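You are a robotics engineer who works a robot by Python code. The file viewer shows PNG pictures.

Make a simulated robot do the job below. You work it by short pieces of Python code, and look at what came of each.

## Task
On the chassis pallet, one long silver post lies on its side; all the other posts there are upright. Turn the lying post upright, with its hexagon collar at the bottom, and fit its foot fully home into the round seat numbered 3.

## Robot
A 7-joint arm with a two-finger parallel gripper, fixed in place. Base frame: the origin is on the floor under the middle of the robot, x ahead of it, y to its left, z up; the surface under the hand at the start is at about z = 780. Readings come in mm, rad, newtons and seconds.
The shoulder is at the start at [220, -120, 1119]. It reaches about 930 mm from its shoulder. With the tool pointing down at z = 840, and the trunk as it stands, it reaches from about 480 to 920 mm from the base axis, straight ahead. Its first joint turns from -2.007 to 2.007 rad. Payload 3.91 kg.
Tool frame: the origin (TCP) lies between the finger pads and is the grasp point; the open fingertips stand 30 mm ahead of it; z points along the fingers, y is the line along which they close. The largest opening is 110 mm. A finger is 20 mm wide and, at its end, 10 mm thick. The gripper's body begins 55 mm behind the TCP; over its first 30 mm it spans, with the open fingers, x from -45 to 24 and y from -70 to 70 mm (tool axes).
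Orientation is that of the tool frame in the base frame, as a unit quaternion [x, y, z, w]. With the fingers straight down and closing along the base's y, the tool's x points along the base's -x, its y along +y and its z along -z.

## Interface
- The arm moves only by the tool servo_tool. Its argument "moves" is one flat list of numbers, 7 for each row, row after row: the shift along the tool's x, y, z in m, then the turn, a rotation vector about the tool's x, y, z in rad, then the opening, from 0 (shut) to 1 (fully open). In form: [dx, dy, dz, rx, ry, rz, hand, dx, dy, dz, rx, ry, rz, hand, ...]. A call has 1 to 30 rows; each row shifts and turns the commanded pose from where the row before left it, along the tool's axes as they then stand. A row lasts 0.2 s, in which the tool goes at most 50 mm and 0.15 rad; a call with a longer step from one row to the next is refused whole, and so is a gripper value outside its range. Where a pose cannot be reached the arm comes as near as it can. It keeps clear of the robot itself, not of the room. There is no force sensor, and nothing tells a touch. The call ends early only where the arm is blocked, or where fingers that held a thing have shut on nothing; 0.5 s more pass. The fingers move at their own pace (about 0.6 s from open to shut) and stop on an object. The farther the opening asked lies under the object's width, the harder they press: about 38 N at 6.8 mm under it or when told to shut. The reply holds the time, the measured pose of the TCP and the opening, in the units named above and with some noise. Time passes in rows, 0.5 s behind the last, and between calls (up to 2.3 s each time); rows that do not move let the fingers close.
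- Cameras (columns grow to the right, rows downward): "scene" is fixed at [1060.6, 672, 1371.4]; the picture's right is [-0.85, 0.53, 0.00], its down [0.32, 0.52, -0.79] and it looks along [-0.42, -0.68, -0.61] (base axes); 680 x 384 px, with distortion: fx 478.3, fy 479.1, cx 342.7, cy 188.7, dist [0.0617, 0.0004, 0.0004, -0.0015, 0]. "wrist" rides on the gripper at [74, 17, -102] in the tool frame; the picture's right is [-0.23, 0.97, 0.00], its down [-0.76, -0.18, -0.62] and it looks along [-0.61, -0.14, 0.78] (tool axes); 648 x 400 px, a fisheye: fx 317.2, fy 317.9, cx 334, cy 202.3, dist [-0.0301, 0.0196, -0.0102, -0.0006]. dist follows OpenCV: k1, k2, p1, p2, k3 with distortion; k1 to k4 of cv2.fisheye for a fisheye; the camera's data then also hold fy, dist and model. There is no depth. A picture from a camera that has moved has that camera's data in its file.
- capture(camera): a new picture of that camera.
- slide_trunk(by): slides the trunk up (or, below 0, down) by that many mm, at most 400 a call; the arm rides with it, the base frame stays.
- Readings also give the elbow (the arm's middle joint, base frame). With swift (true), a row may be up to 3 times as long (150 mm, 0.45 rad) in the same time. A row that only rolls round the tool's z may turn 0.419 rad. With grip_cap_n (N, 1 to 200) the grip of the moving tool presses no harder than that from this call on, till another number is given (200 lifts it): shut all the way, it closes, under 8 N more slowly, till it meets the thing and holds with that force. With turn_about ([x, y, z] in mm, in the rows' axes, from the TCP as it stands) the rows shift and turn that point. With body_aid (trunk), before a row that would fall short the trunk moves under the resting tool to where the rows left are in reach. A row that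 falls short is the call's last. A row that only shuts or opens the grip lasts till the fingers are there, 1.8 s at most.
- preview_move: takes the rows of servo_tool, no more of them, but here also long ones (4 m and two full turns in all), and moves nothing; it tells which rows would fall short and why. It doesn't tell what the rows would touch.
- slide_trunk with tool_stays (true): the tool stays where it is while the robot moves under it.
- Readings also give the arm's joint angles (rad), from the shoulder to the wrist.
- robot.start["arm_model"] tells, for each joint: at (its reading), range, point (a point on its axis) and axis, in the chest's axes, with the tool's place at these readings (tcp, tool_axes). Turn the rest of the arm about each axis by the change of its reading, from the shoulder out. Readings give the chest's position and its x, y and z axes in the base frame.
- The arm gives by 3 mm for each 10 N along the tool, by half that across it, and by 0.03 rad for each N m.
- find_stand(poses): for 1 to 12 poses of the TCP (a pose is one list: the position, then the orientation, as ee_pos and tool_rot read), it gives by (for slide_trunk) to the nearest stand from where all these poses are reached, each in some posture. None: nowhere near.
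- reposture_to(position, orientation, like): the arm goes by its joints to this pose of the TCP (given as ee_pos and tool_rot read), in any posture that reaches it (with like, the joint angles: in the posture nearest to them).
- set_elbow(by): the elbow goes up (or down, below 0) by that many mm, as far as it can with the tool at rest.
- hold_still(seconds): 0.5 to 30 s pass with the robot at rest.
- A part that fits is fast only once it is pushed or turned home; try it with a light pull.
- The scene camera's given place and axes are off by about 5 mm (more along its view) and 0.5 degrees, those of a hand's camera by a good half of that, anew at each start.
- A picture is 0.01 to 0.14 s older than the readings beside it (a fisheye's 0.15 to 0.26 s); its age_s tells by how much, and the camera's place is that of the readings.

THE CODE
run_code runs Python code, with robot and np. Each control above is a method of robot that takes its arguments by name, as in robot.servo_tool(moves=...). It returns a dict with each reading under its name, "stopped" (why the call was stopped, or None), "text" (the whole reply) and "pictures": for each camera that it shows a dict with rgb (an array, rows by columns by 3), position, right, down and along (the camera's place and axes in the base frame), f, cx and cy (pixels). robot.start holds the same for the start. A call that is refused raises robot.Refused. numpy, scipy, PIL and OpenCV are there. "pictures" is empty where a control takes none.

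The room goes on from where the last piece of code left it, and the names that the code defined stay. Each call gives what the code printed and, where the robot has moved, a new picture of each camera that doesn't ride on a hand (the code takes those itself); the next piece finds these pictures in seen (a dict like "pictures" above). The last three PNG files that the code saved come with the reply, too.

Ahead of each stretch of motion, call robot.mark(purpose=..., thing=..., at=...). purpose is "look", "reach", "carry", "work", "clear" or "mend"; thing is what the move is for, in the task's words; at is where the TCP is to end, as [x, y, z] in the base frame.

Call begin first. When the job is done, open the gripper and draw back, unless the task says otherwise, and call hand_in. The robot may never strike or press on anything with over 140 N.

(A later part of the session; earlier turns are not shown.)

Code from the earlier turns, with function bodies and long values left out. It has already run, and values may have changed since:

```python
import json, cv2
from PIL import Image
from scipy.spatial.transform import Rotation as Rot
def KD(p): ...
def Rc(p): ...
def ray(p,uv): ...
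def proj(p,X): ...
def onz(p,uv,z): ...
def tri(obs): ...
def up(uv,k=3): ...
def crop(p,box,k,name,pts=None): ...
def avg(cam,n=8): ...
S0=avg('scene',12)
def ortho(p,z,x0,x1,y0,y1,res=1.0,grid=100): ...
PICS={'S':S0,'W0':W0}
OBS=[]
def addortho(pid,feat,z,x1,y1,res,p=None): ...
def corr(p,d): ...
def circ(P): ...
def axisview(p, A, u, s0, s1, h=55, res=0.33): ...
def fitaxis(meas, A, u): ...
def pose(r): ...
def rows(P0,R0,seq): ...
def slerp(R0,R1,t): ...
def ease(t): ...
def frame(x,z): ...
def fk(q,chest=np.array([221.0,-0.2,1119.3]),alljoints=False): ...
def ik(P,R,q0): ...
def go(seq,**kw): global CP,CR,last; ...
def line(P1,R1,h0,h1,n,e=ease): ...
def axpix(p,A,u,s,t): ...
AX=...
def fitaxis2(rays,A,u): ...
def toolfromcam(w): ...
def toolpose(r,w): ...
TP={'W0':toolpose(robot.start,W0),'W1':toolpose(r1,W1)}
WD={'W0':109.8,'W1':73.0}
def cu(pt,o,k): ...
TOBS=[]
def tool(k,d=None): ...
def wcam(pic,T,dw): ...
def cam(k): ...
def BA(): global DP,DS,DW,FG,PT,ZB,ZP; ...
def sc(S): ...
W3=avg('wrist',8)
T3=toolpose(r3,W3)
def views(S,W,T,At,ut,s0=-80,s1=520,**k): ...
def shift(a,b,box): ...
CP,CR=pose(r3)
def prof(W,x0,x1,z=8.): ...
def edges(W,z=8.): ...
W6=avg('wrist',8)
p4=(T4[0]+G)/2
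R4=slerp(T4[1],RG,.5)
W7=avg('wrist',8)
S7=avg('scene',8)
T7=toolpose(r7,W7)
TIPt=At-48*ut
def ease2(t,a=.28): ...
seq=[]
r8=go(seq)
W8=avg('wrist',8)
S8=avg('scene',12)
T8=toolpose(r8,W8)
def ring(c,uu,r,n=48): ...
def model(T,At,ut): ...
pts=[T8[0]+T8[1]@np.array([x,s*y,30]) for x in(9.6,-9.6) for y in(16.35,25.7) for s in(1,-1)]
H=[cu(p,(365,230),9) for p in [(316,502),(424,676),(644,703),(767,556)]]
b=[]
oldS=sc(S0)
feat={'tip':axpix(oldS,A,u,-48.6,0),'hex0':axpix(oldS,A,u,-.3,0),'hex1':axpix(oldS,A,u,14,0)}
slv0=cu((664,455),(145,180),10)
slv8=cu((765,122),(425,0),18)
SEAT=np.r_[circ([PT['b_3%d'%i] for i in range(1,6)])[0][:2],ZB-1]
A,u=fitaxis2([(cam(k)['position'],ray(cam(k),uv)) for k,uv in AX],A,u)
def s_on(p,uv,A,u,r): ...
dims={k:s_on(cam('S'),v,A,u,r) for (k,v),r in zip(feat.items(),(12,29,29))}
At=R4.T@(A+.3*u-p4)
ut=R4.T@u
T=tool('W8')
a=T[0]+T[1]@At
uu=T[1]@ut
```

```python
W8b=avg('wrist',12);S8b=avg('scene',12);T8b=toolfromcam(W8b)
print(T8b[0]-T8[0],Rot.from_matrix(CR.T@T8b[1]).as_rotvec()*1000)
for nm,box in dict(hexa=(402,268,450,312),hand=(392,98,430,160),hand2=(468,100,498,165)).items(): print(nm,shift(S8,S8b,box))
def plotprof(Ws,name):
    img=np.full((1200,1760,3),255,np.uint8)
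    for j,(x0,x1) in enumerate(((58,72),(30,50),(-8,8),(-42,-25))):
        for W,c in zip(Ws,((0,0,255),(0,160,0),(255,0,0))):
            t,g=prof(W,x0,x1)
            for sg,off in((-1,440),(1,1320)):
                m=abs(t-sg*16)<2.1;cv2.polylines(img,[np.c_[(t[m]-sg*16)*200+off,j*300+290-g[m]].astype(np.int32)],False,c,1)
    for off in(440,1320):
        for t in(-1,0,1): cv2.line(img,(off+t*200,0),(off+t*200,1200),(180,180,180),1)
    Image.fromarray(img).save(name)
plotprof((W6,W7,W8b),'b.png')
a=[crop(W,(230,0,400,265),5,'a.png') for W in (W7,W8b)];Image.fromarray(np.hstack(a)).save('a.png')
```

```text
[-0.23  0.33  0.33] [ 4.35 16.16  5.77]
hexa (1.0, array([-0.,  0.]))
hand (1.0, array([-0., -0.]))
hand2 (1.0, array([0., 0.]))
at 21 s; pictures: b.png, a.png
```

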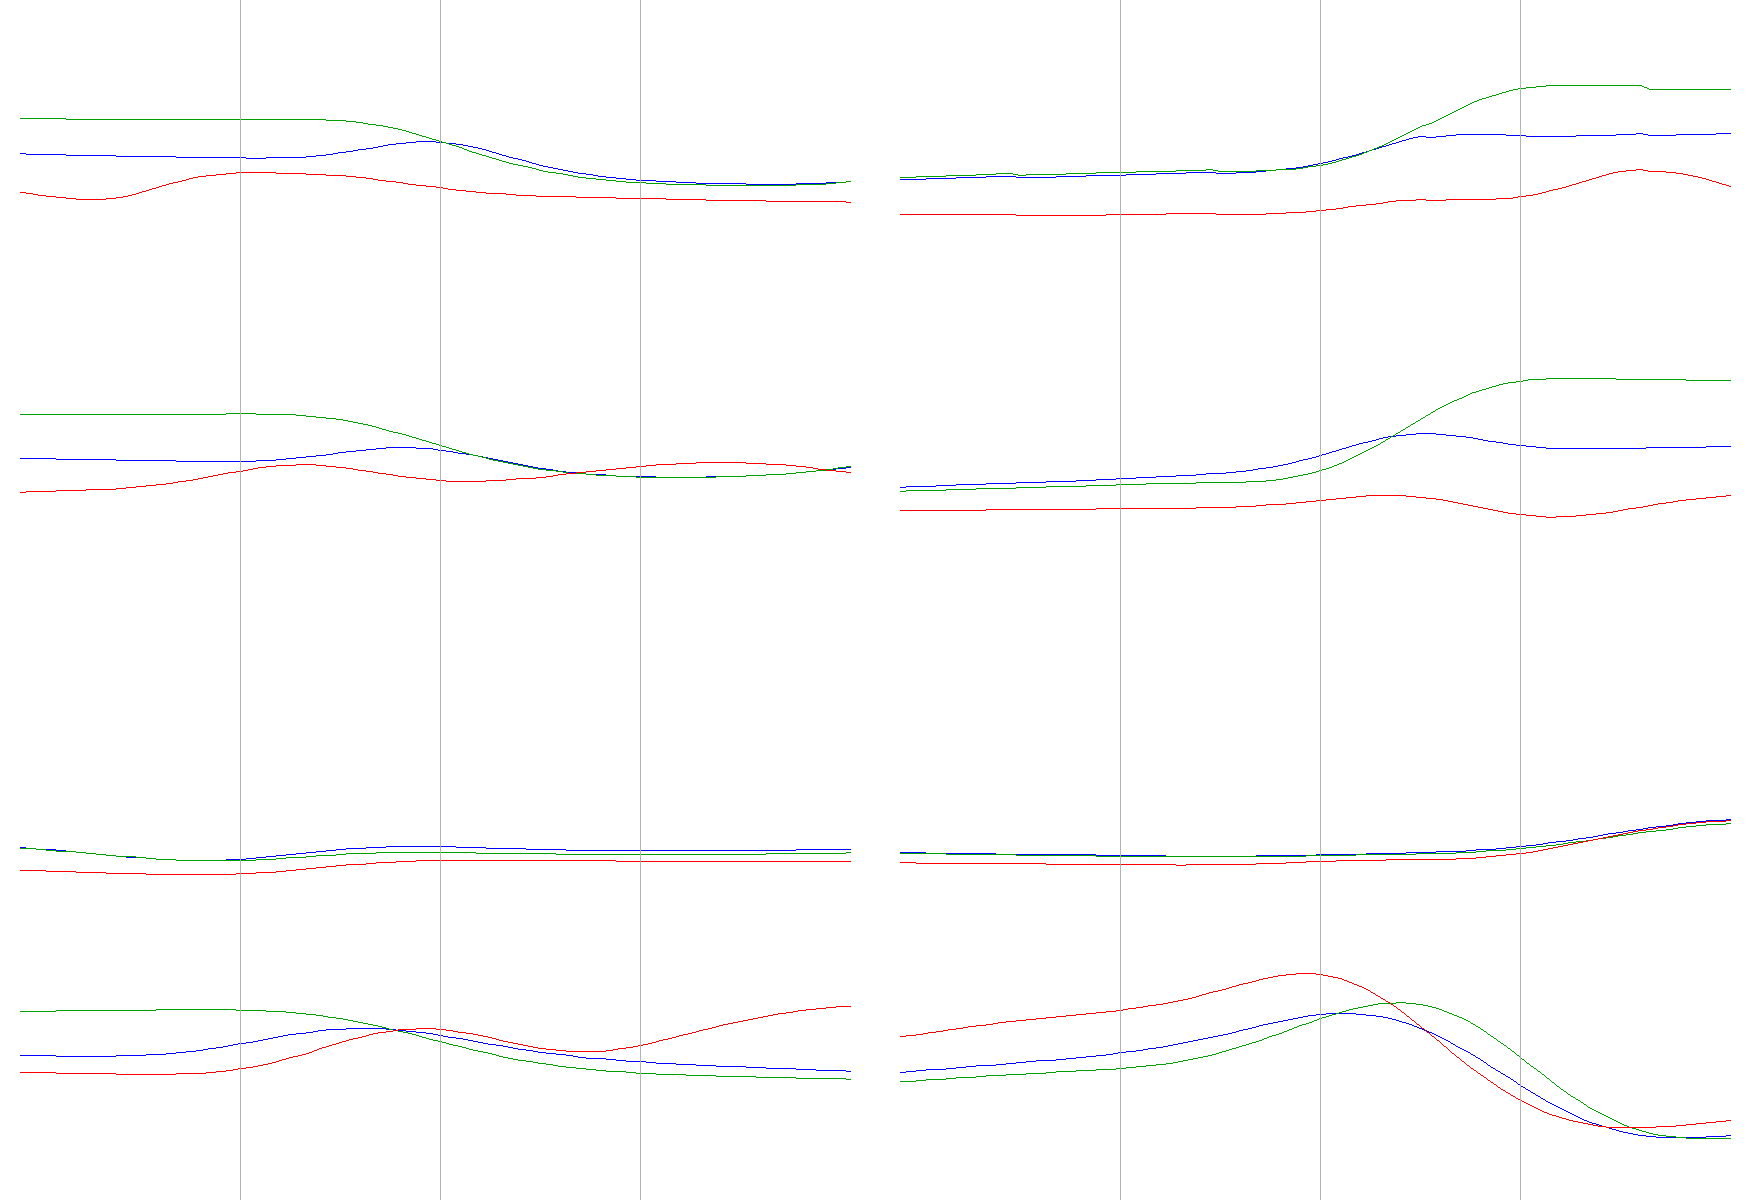

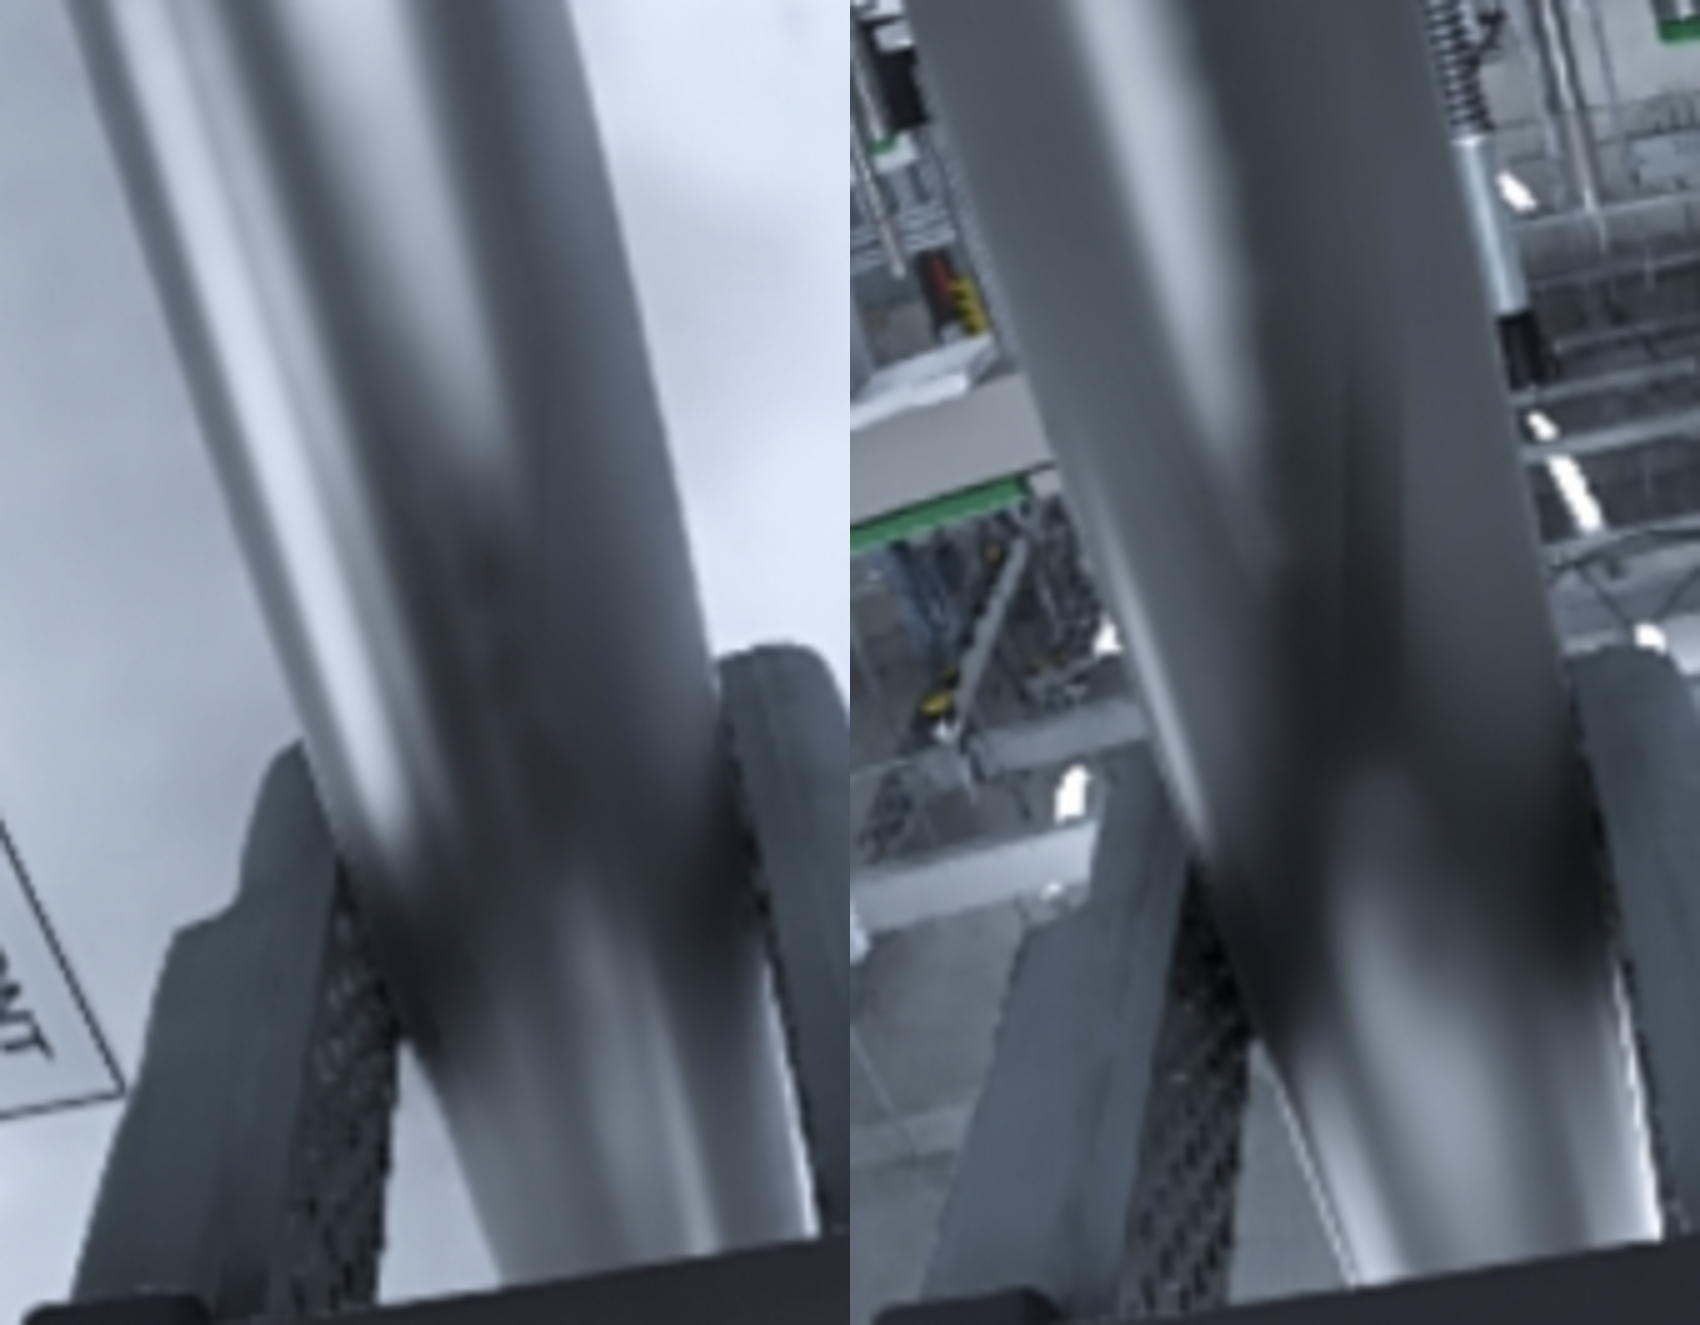

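```python
c0=At+209.2*ut
ut2=ut+np.array([0,0,.032]);ut2/=np.linalg.norm(ut2);At2=c0-211.5*ut2
T=tool('W8');a=T[0]+T[1]@At2;uu=T[1]@ut2;print('tip',a-48*uu,uu*1000,'sleeve',s_on(cam('S'),slv8,a,uu,16.8))
def correct(a,uu,tipgoal):
    ax=np.cross(uu,[0,0,1.]);D=Rot.from_rotvec(ax).as_matrix();tip=a-48*uu
    return tipgoal+D@(CP-tip),D@CR
Pn,Rn=correct(a,uu,SEAT+[0,0,7]);print(Pn-CP)
robot.mark(purpose='carry',thing="the silver post, its foot to the mouth of seat 3",at=[float(x) for x in Pn])
r9=go(line(Pn,Rn,0,0,7))
W9=avg('wrist',8);S9=avg('scene',12);T9=toolpose(r9,W9)
a=T9[0]+T9[1]@At2;uu=T9[1]@ut2;print('tip',a-48*uu-SEAT,uu*1000)
crop(S9,(365,230,495,375),9,'a.png',proj(sc(S9),model(T9,At2,ut2)))
crop(S9,(425,0,505,40),14,'b.png',proj(sc(S9),ring(a+388.5*uu,uu,16.8,120)))
plotprof((W6,W8b,W9),'c.png')
```

```text
tip [735.56 363.28 814.41] [ 35.22  32.12 998.86] sleeve 389.1080132694104
[  0.5    0.07 -15.83]
t: 23.1
ee_pos: [740.8, 365.5, 1058.3]
tool_rot: [-0.284, 0.634, 0.288, 0.66]
gripper_width: 32.7
joint angles: [-1.176, 0.995, -0.635, 1.789, -0.017, -1.162, 0.518]
elbow: [372.5, 181.5, 1300.4]
joints allow a turn about the tool's z of: [4.887, -3.491]
trunk travel left (down, up): [-694.0, 296.0]
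chest position: [222.3, 0.9, 1117.0]
chest axes: [[1.0, 0.0, -0.0016], [0.0, 1.0, -0.0006], [0.0016, 0.0006, 1.0]]
err pos [-0.36 -0.31  0.38] err rot mrad (tool) [ 5.18  9.79 -4.43] stopped None
reading vs cam [-0.37 -0.05  1.14] [-0.76  0.61 -0.34]
tip [ 3.42 -1.39  8.  ] [-11.18   3.25 999.93]
at 23 s; pictures: scene, a.png, b.png, c.png
```

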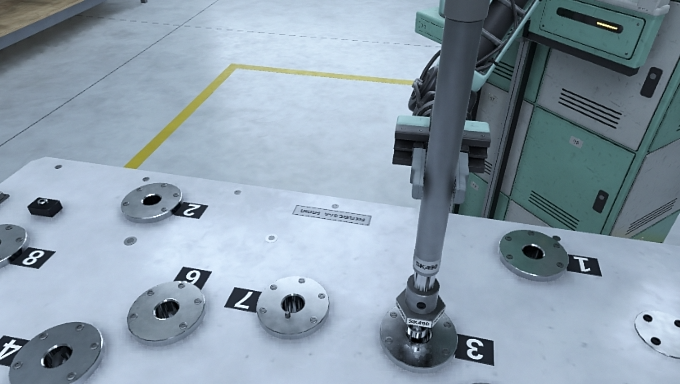

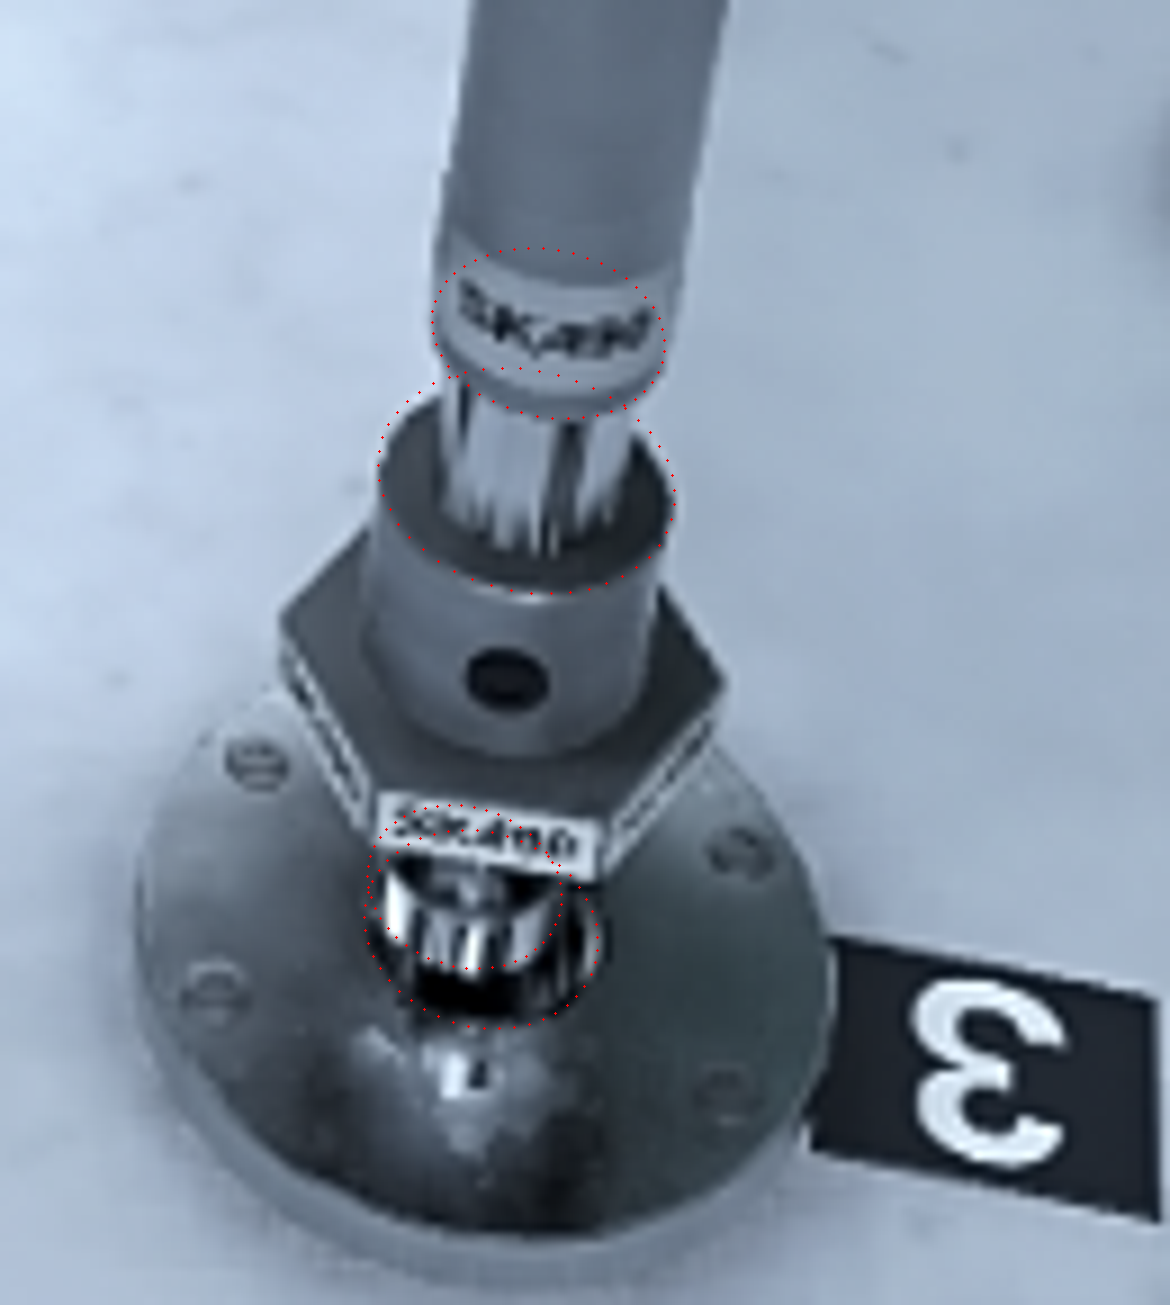

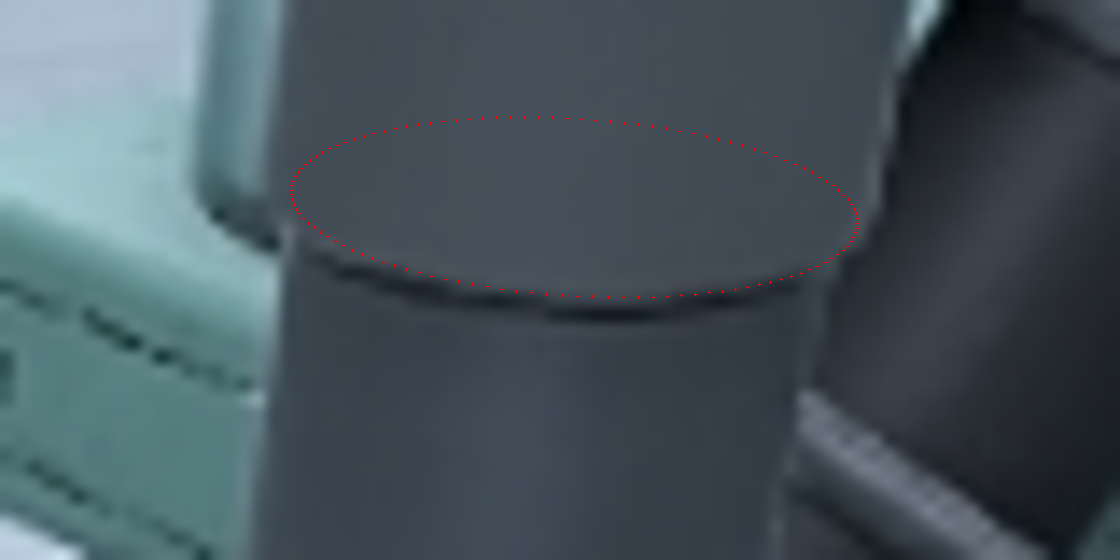

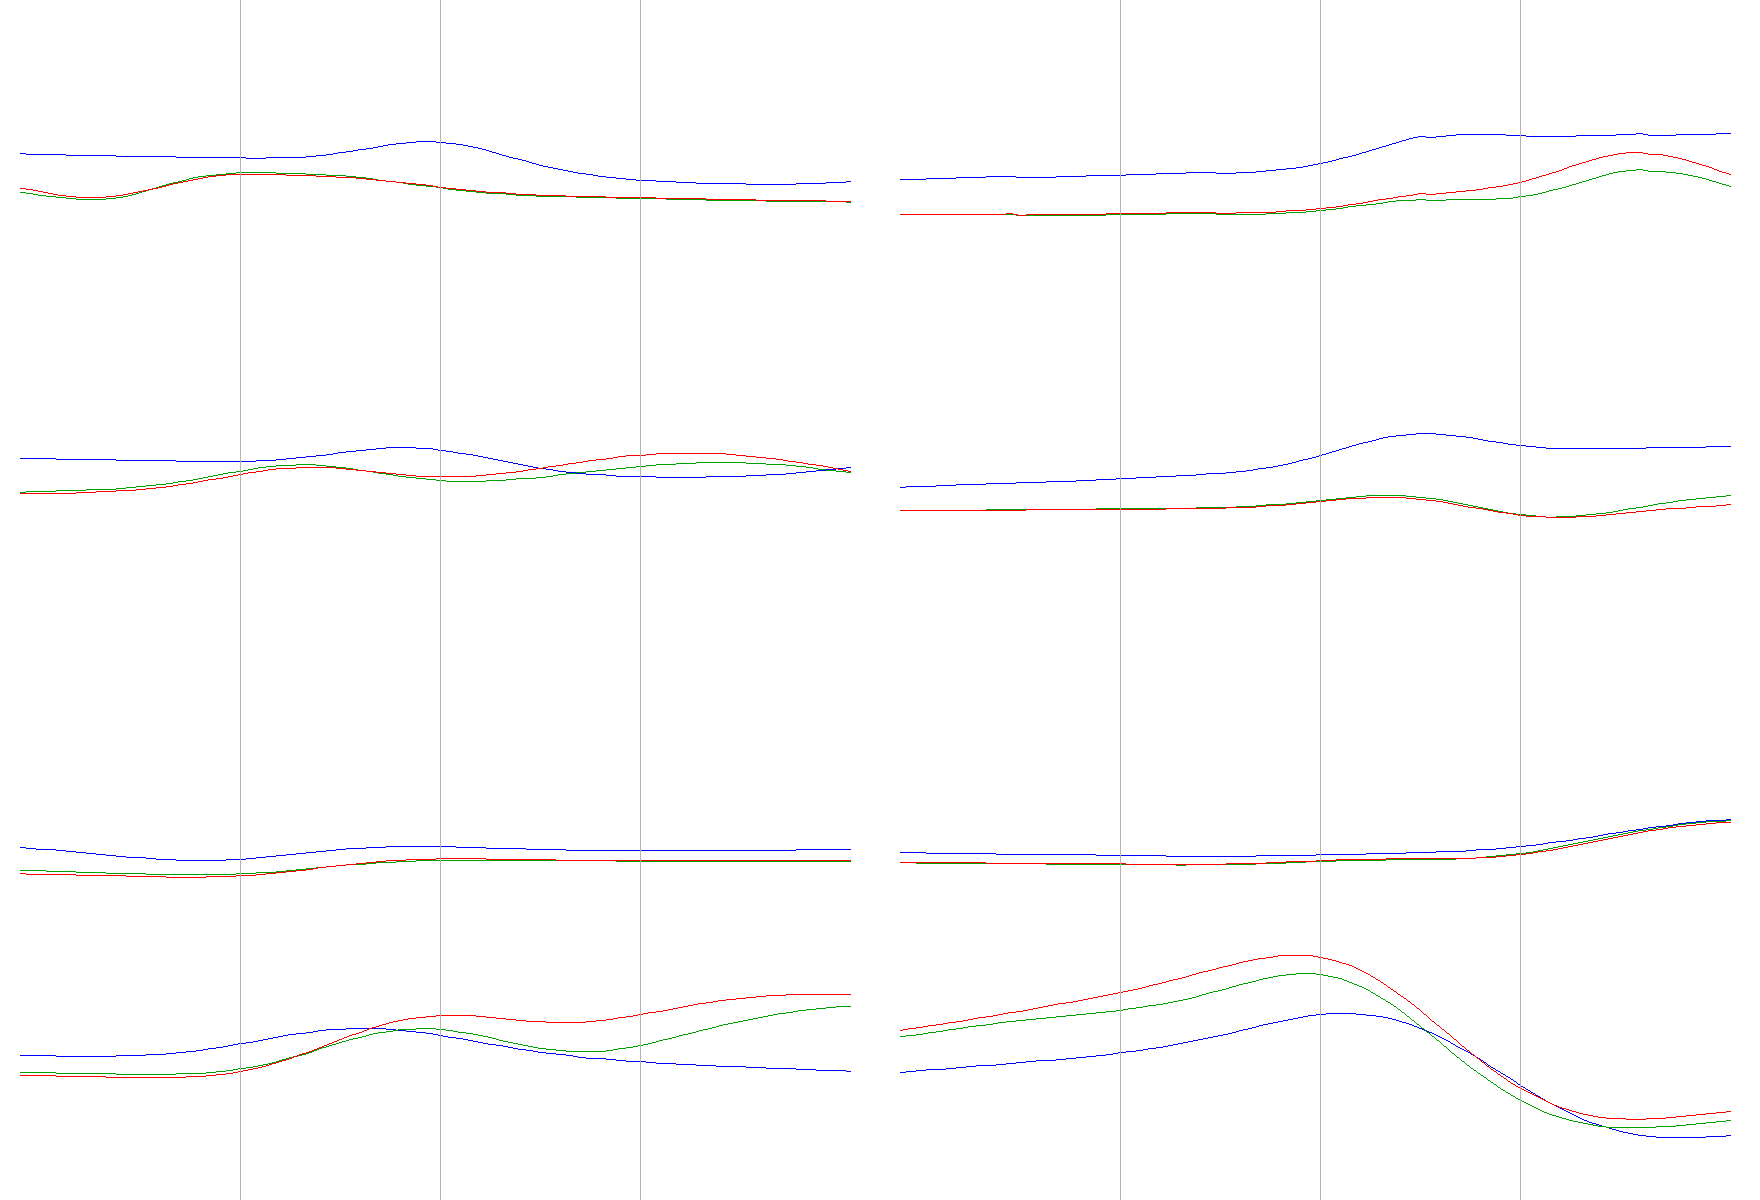

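```python
tip=a-48*uu
D=Rot.from_rotvec(.7*np.cross(uu,[0,0,1.])).as_matrix()
Rn=D@CR;Pn=CP+np.r_[(SEAT-(a+211.5*uu))[:2]*.7,0]
print(Pn-CP)
seq=[]
for k,dz in enumerate((.7,2.5,5,8,12,16,20,24,27,28)):
    e=ease(min(1,(k+1)/3));seq.append((CP+(Pn-CP)*e-[0,0,dz],slerp(CR,Rn,e),0.))
robot.mark(purpose='carry',thing="the silver post, its foot into seat 3",at=[float(x) for x in Pn-[0,0,56]])
r10=go(seq)
def look(r,At_=None,ut_=None):
    At_=At2 if At_ is None else At_;ut_=ut2 if ut_ is None else ut_
    W=avg('wrist',6);S=avg('scene',12);T=toolpose(r,W)
    a=T[0]+T[1]@At_;uu=T[1]@ut_;print('tip',a-48*uu-SEAT,uu*1000)
    crop(S,(365,240,495,375),9,'a.png',proj(sc(S),model(T,At_,ut_)))
    crop(S,(385,0,505,225),6,'b.png',proj(sc(S),ring(a+388.5*uu,uu,16.8,60)))
    return W,S,T,a,uu
W10,S10,T10,a,uu=look(r10)
```

```text
[-0.36  0.38  0.  ]
t: 25.6
ee_pos: [740.3, 366.0, 1029.9]
tool_rot: [-0.279, 0.635, 0.292, 0.658]
gripper_width: 32.7
joint angles: [-1.157, 1.052, -0.606, 1.772, 0.014, -1.201, 0.515]
elbow: [377.7, 189.8, 1281.5]
joints allow a turn about the tool's z of: [4.712, -3.316]
trunk travel left (down, up): [-694.0, 296.0]
chest position: [222.3, 0.9, 1116.9]
chest axes: [[1.0, 0.0, -0.0016], [0.0, 1.0, -0.0006], [0.0016, 0.0006, 1.0]]
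err pos [-0.49 -0.2  -0.02] err rot mrad (tool) [5.91 4.89 1.58] stopped None
reading vs cam [-0.25  1.45  1.35] [-1.6   1.47 -0.33]
tip [  0.54   2.33 -20.3 ] [ -1.78  -6.25 999.98]
at 26 s; pictures: scene, a.png, b.png
```

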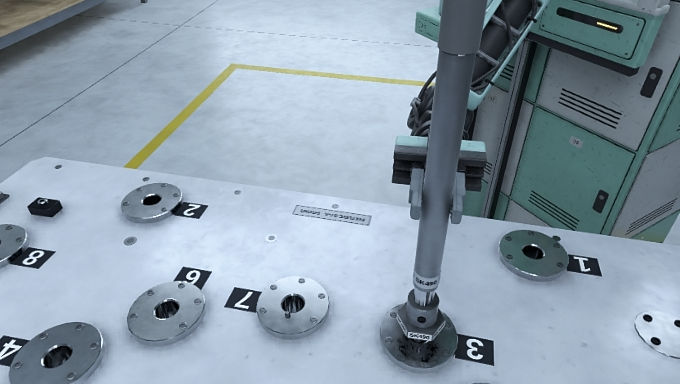

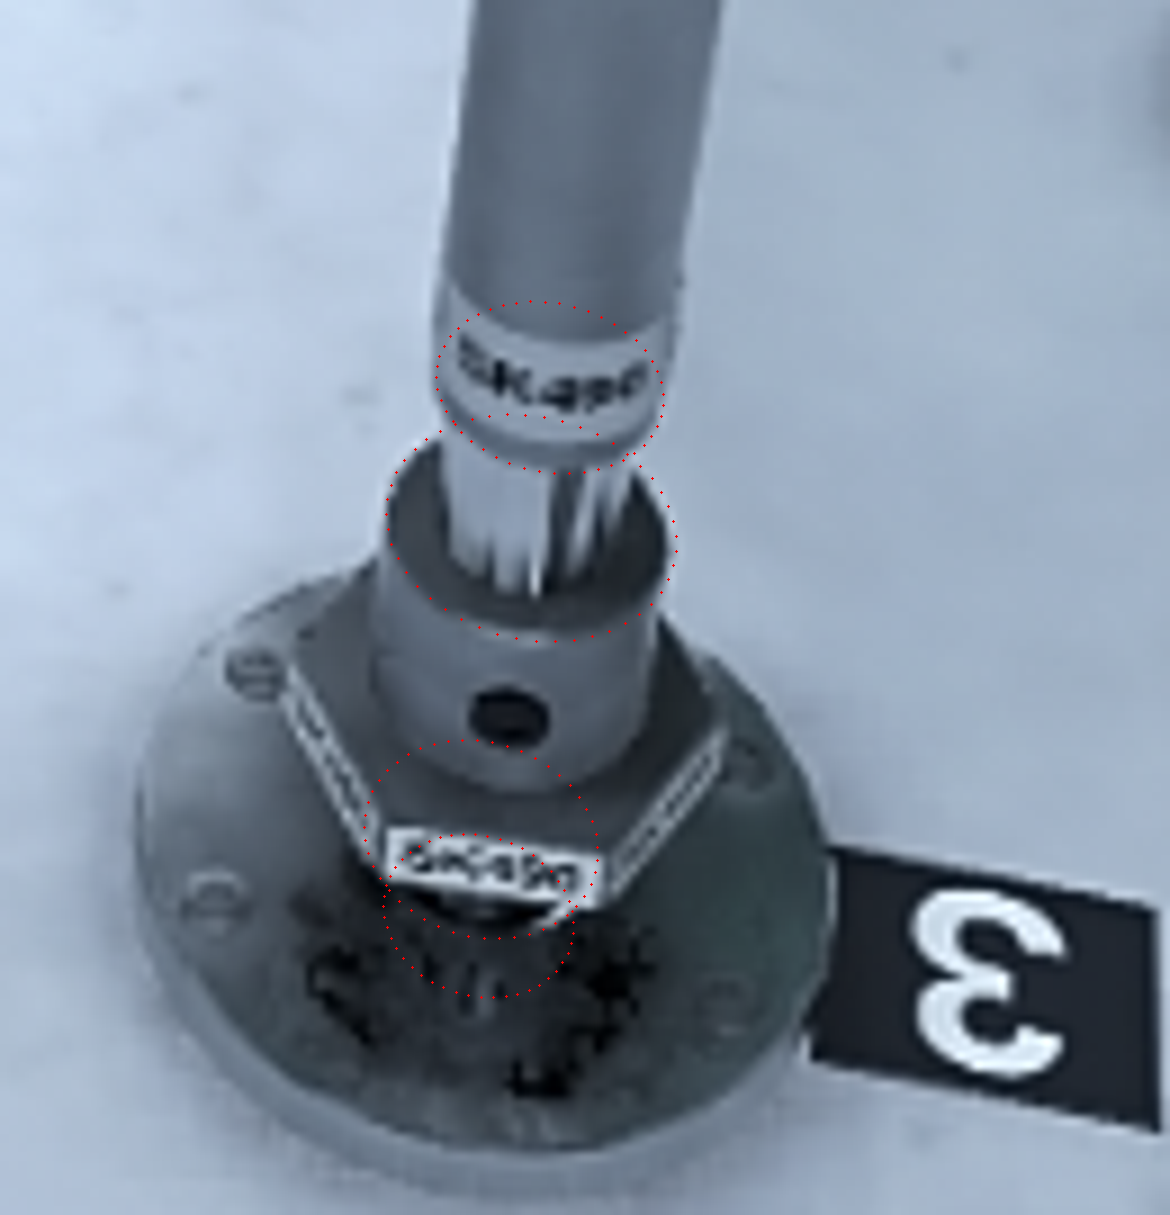

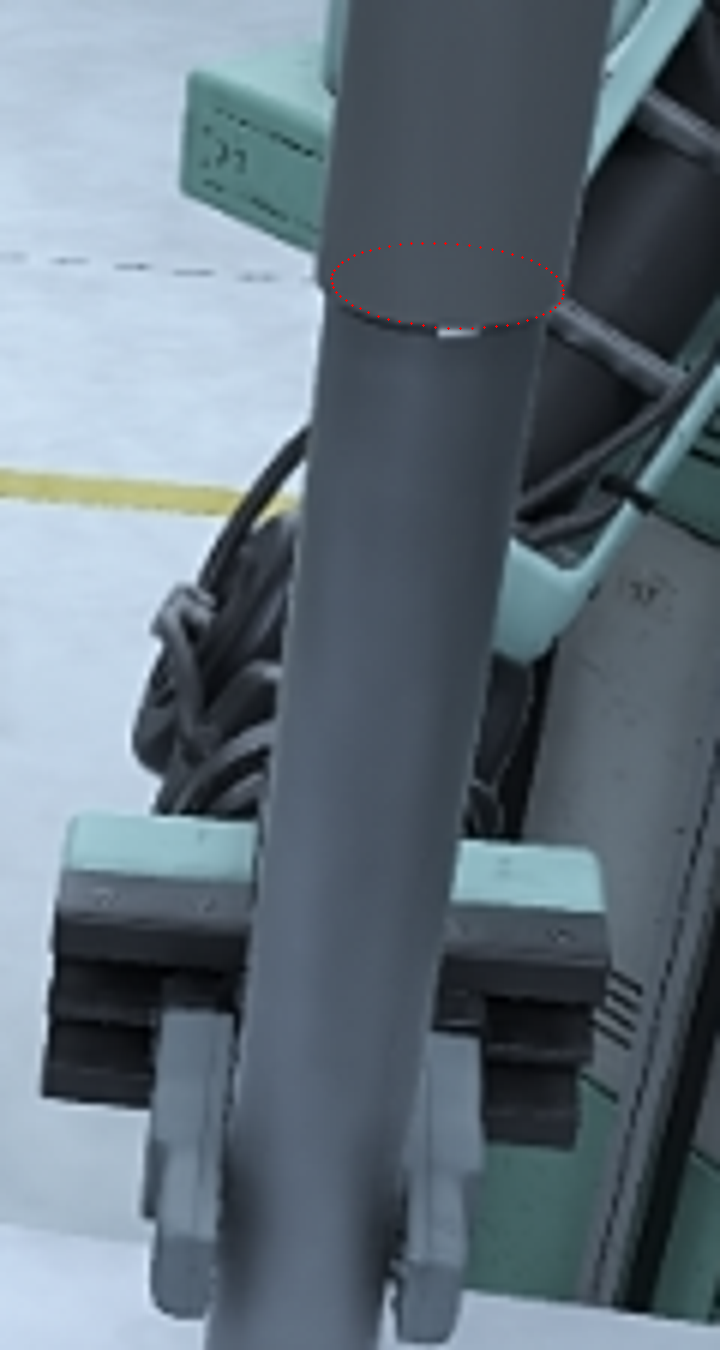

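```python
robot.mark(purpose='work',thing="the silver post, pressed home in seat 3",at=[float(x) for x in CP-[0,0,28]])
seq=[(CP-[0,0,dz],CR,0.) for dz in (1.5,5,9.5,14,18.5,22.5,26,29,32,35,37,38,38)]
r11=go(seq)
W11,S11,T11,a,uu=look(r11)
```

```text
t: 28.2
ee_pos: [739.8, 367.9, 1004.1]
tool_rot: [-0.28, 0.629, 0.295, 0.662]
gripper_width: 32.7
joint angles: [-1.152, 1.124, -0.597, 1.737, 0.054, -1.241, 0.511]
elbow: [383.7, 197.6, 1255.1]
joints allow a turn about the tool's z of: [4.712, -3.142]
trunk travel left (down, up): [-694.0, 296.0]
chest position: [220.7, 0.1, 1118.6]
chest axes: [[1.0, 0.0, -0.0004], [0.0, 1.0, -0.0001], [0.0004, 0.0001, 1.0]]
err pos [-0.99  1.7  12.18] err rot mrad (tool) [-0.49 -9.18 -1.45] stopped None
reading vs cam [-0.71  0.39  1.42] [ 2.05  1.64 -1.95]
tip [  3.04   5.66 -45.91] [-14.31 -13.74 999.8 ]
at 28 s; pictures: scene, a.png, b.png
```

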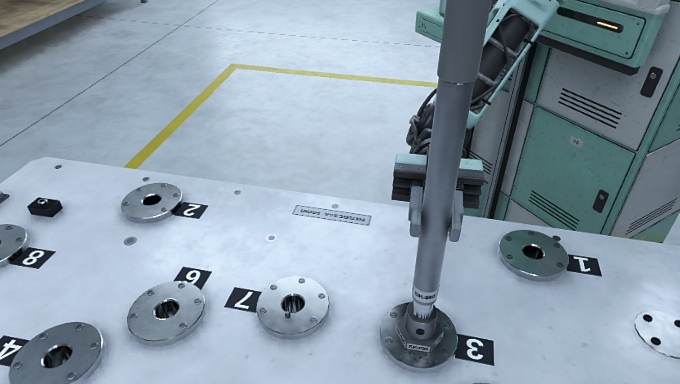

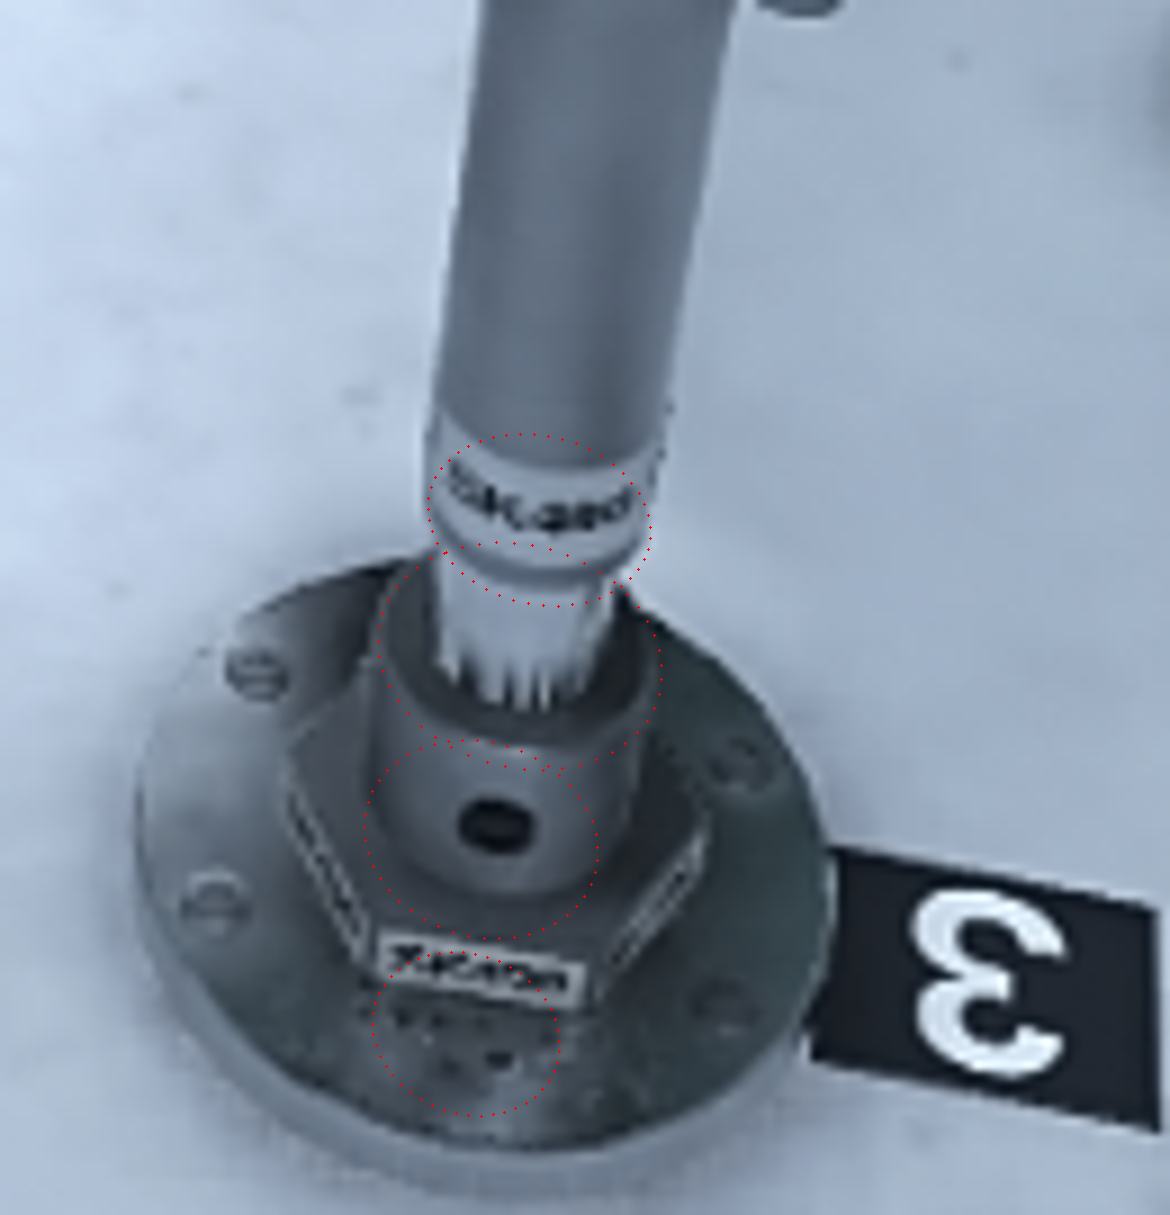

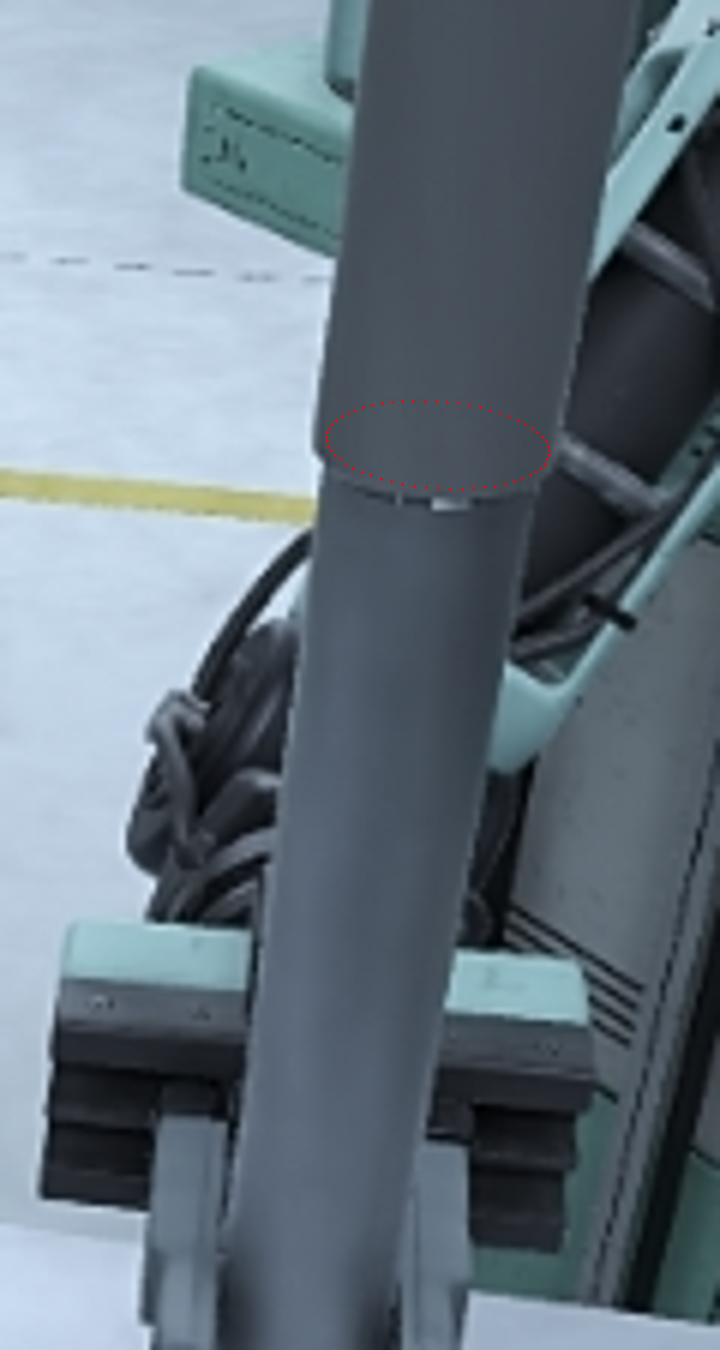

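```python
Z=np.array([0,0,1.])
H11=[cu(p,(365,240),9) for p in [(284,762),(377,930),(590,965),(712,825)]]
for g in(0,1,2,3):
    X=onz(sc(S11),H11,SEAT[2]+13.8+g);print(g,(X[0]+X[3])/2-SEAT,circ(X)[0]-[*SEAT[:2],0])
print('sleeve over seat',s_on(cam('S'),cu((450,502),(385,0),6),SEAT,Z,16.8),'on the post',dims['slv']-dims['hex0'])
def hexpts(g,yaw,Rr=32.4):
    o=[]
    for z in(g,g+13.8):
        c=[SEAT+[Rr*np.cos(yaw+np.pi/6+k*np.pi/3),Rr*np.sin(yaw+np.pi/6+k*np.pi/3),z] for k in range(7)]
        for k in range(6): o+=[c[k]+(c[k+1]-c[k])*t for t in np.arange(0,1,.05)]
    return np.array(o)
S11=avg('scene',24)
crop(S11,(385,305,455,365),20,'a.png',proj(sc(S11),hexpts(0,np.radians(46.5))))
crop(S11,(385,305,455,365),20,'b.png');
```

```text
0 [ 0.15  2.22 13.8 ] [-0.51  1.4  32.92]
1 [ 0.69  2.75 14.8 ] [ 0.04  1.93 32.86]
2 [ 1.23  3.28 15.8 ] [ 0.58  2.46 32.8 ]
3 [ 1.77  3.8  16.8 ] [ 1.12  2.99 32.75]
sleeve over seat 389.6682723111019 on the post 388.8754493961342
at 28 s; pictures: a.png, b.png
```

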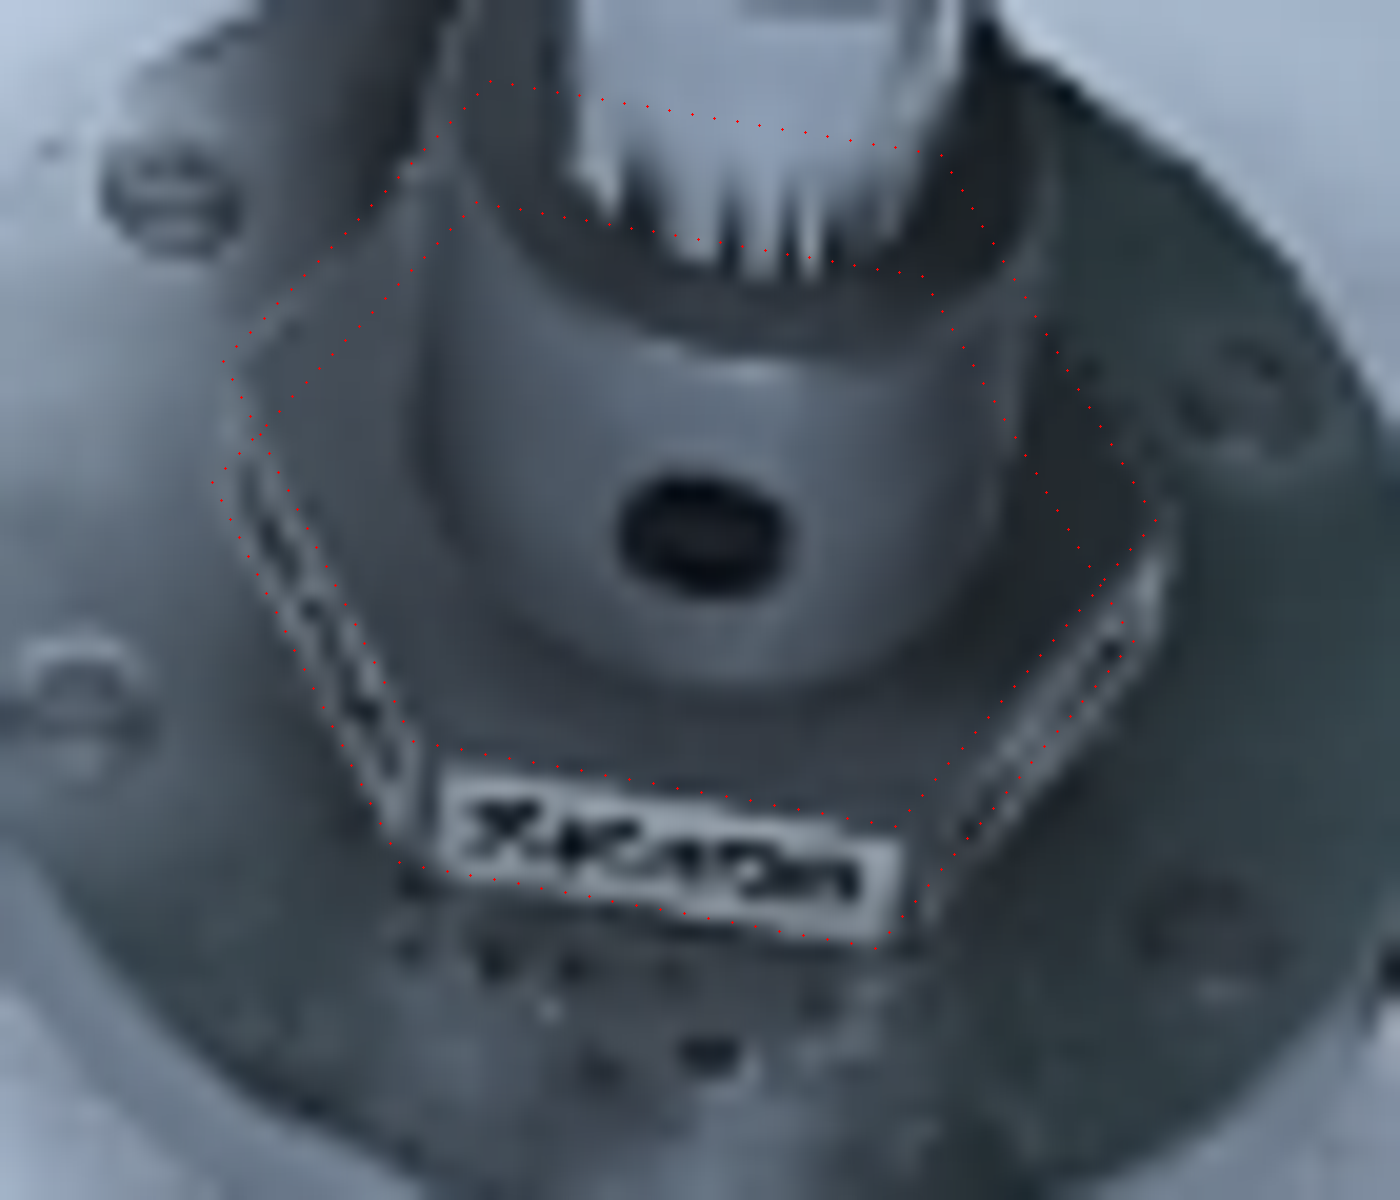

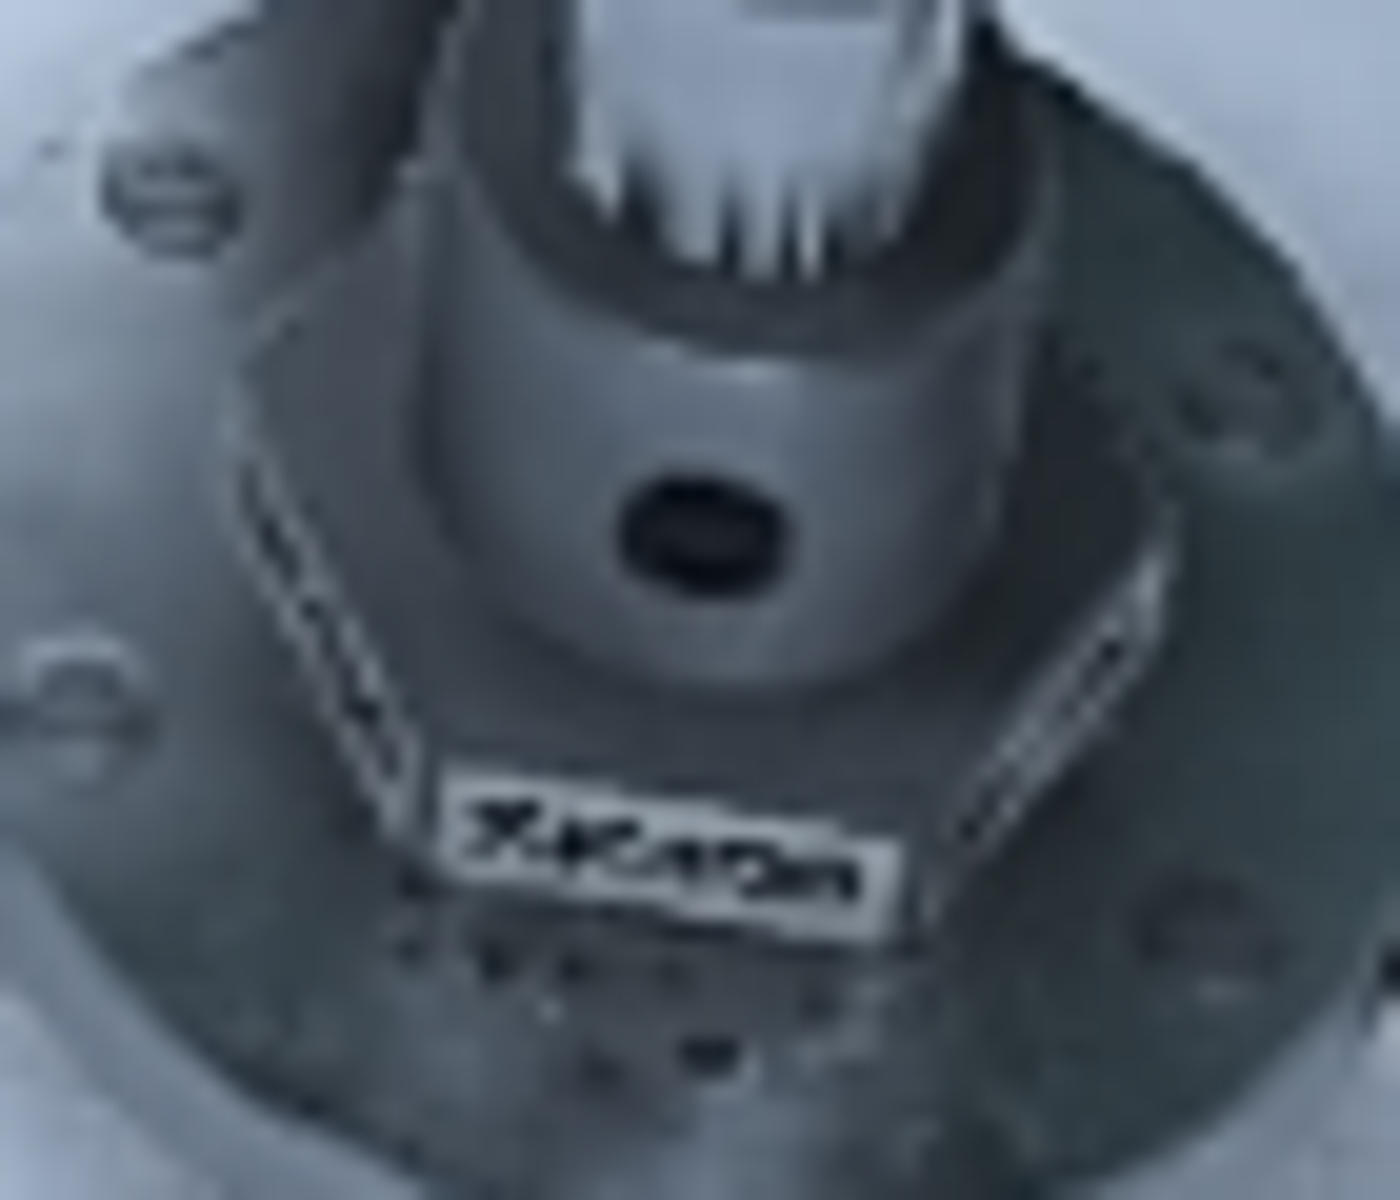

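```python
robot.mark(purpose='work',thing="the silver post, pressed home in seat 3",at=[float(CP[0]),float(CP[1]),1004.])
r12=go(line(CP-[0,0,8],CR,0,0,3))
W12,S12,T12,a,uu=look(r12)
BX=dict(collar=(405,322,435,354),label=(414,288,438,306),sleeve=(436,68,480,92),hand=(390,150,432,200))
for nm,box in BX.items(): print(nm,shift(S11,S12,box))
```

```text
t: 29.0
ee_pos: [739.8, 368.0, 1003.9]
tool_rot: [-0.278, 0.624, 0.297, 0.667]
gripper_width: 32.7
joint angles: [-1.148, 1.133, -0.593, 1.73, 0.063, -1.258, 0.51]
elbow: [385.5, 197.9, 1252.8]
joints allow a turn about the tool's z of: [4.538, -3.142]
trunk travel left (down, up): [-694.0, 296.0]
chest position: [219.4, 0.4, 1117.5]
chest axes: [[1.0, 0.0, 0.0001], [0.0, 1.0, 0.0003], [-0.0001, -0.0003, 1.0]]
err pos [-0.99  1.8  19.98] err rot mrad (tool) [ -0.52 -24.4   -2.03] stopped None
reading vs cam [-0.56  1.92  1.03] [-1.47  0.13  0.06]
tip [  5.78   9.79 -46.06] [-24.64 -26.32 999.35]
collar (0.999, array([0.01, 0.01]))
label (0.999, array([-0.02, -0.02]))
sleeve (0.969, array([-0.02,  0.33]))
hand (0.994, array([-0.17,  0.81]))
at 29 s; pictures: scene, a.png, b.png
```

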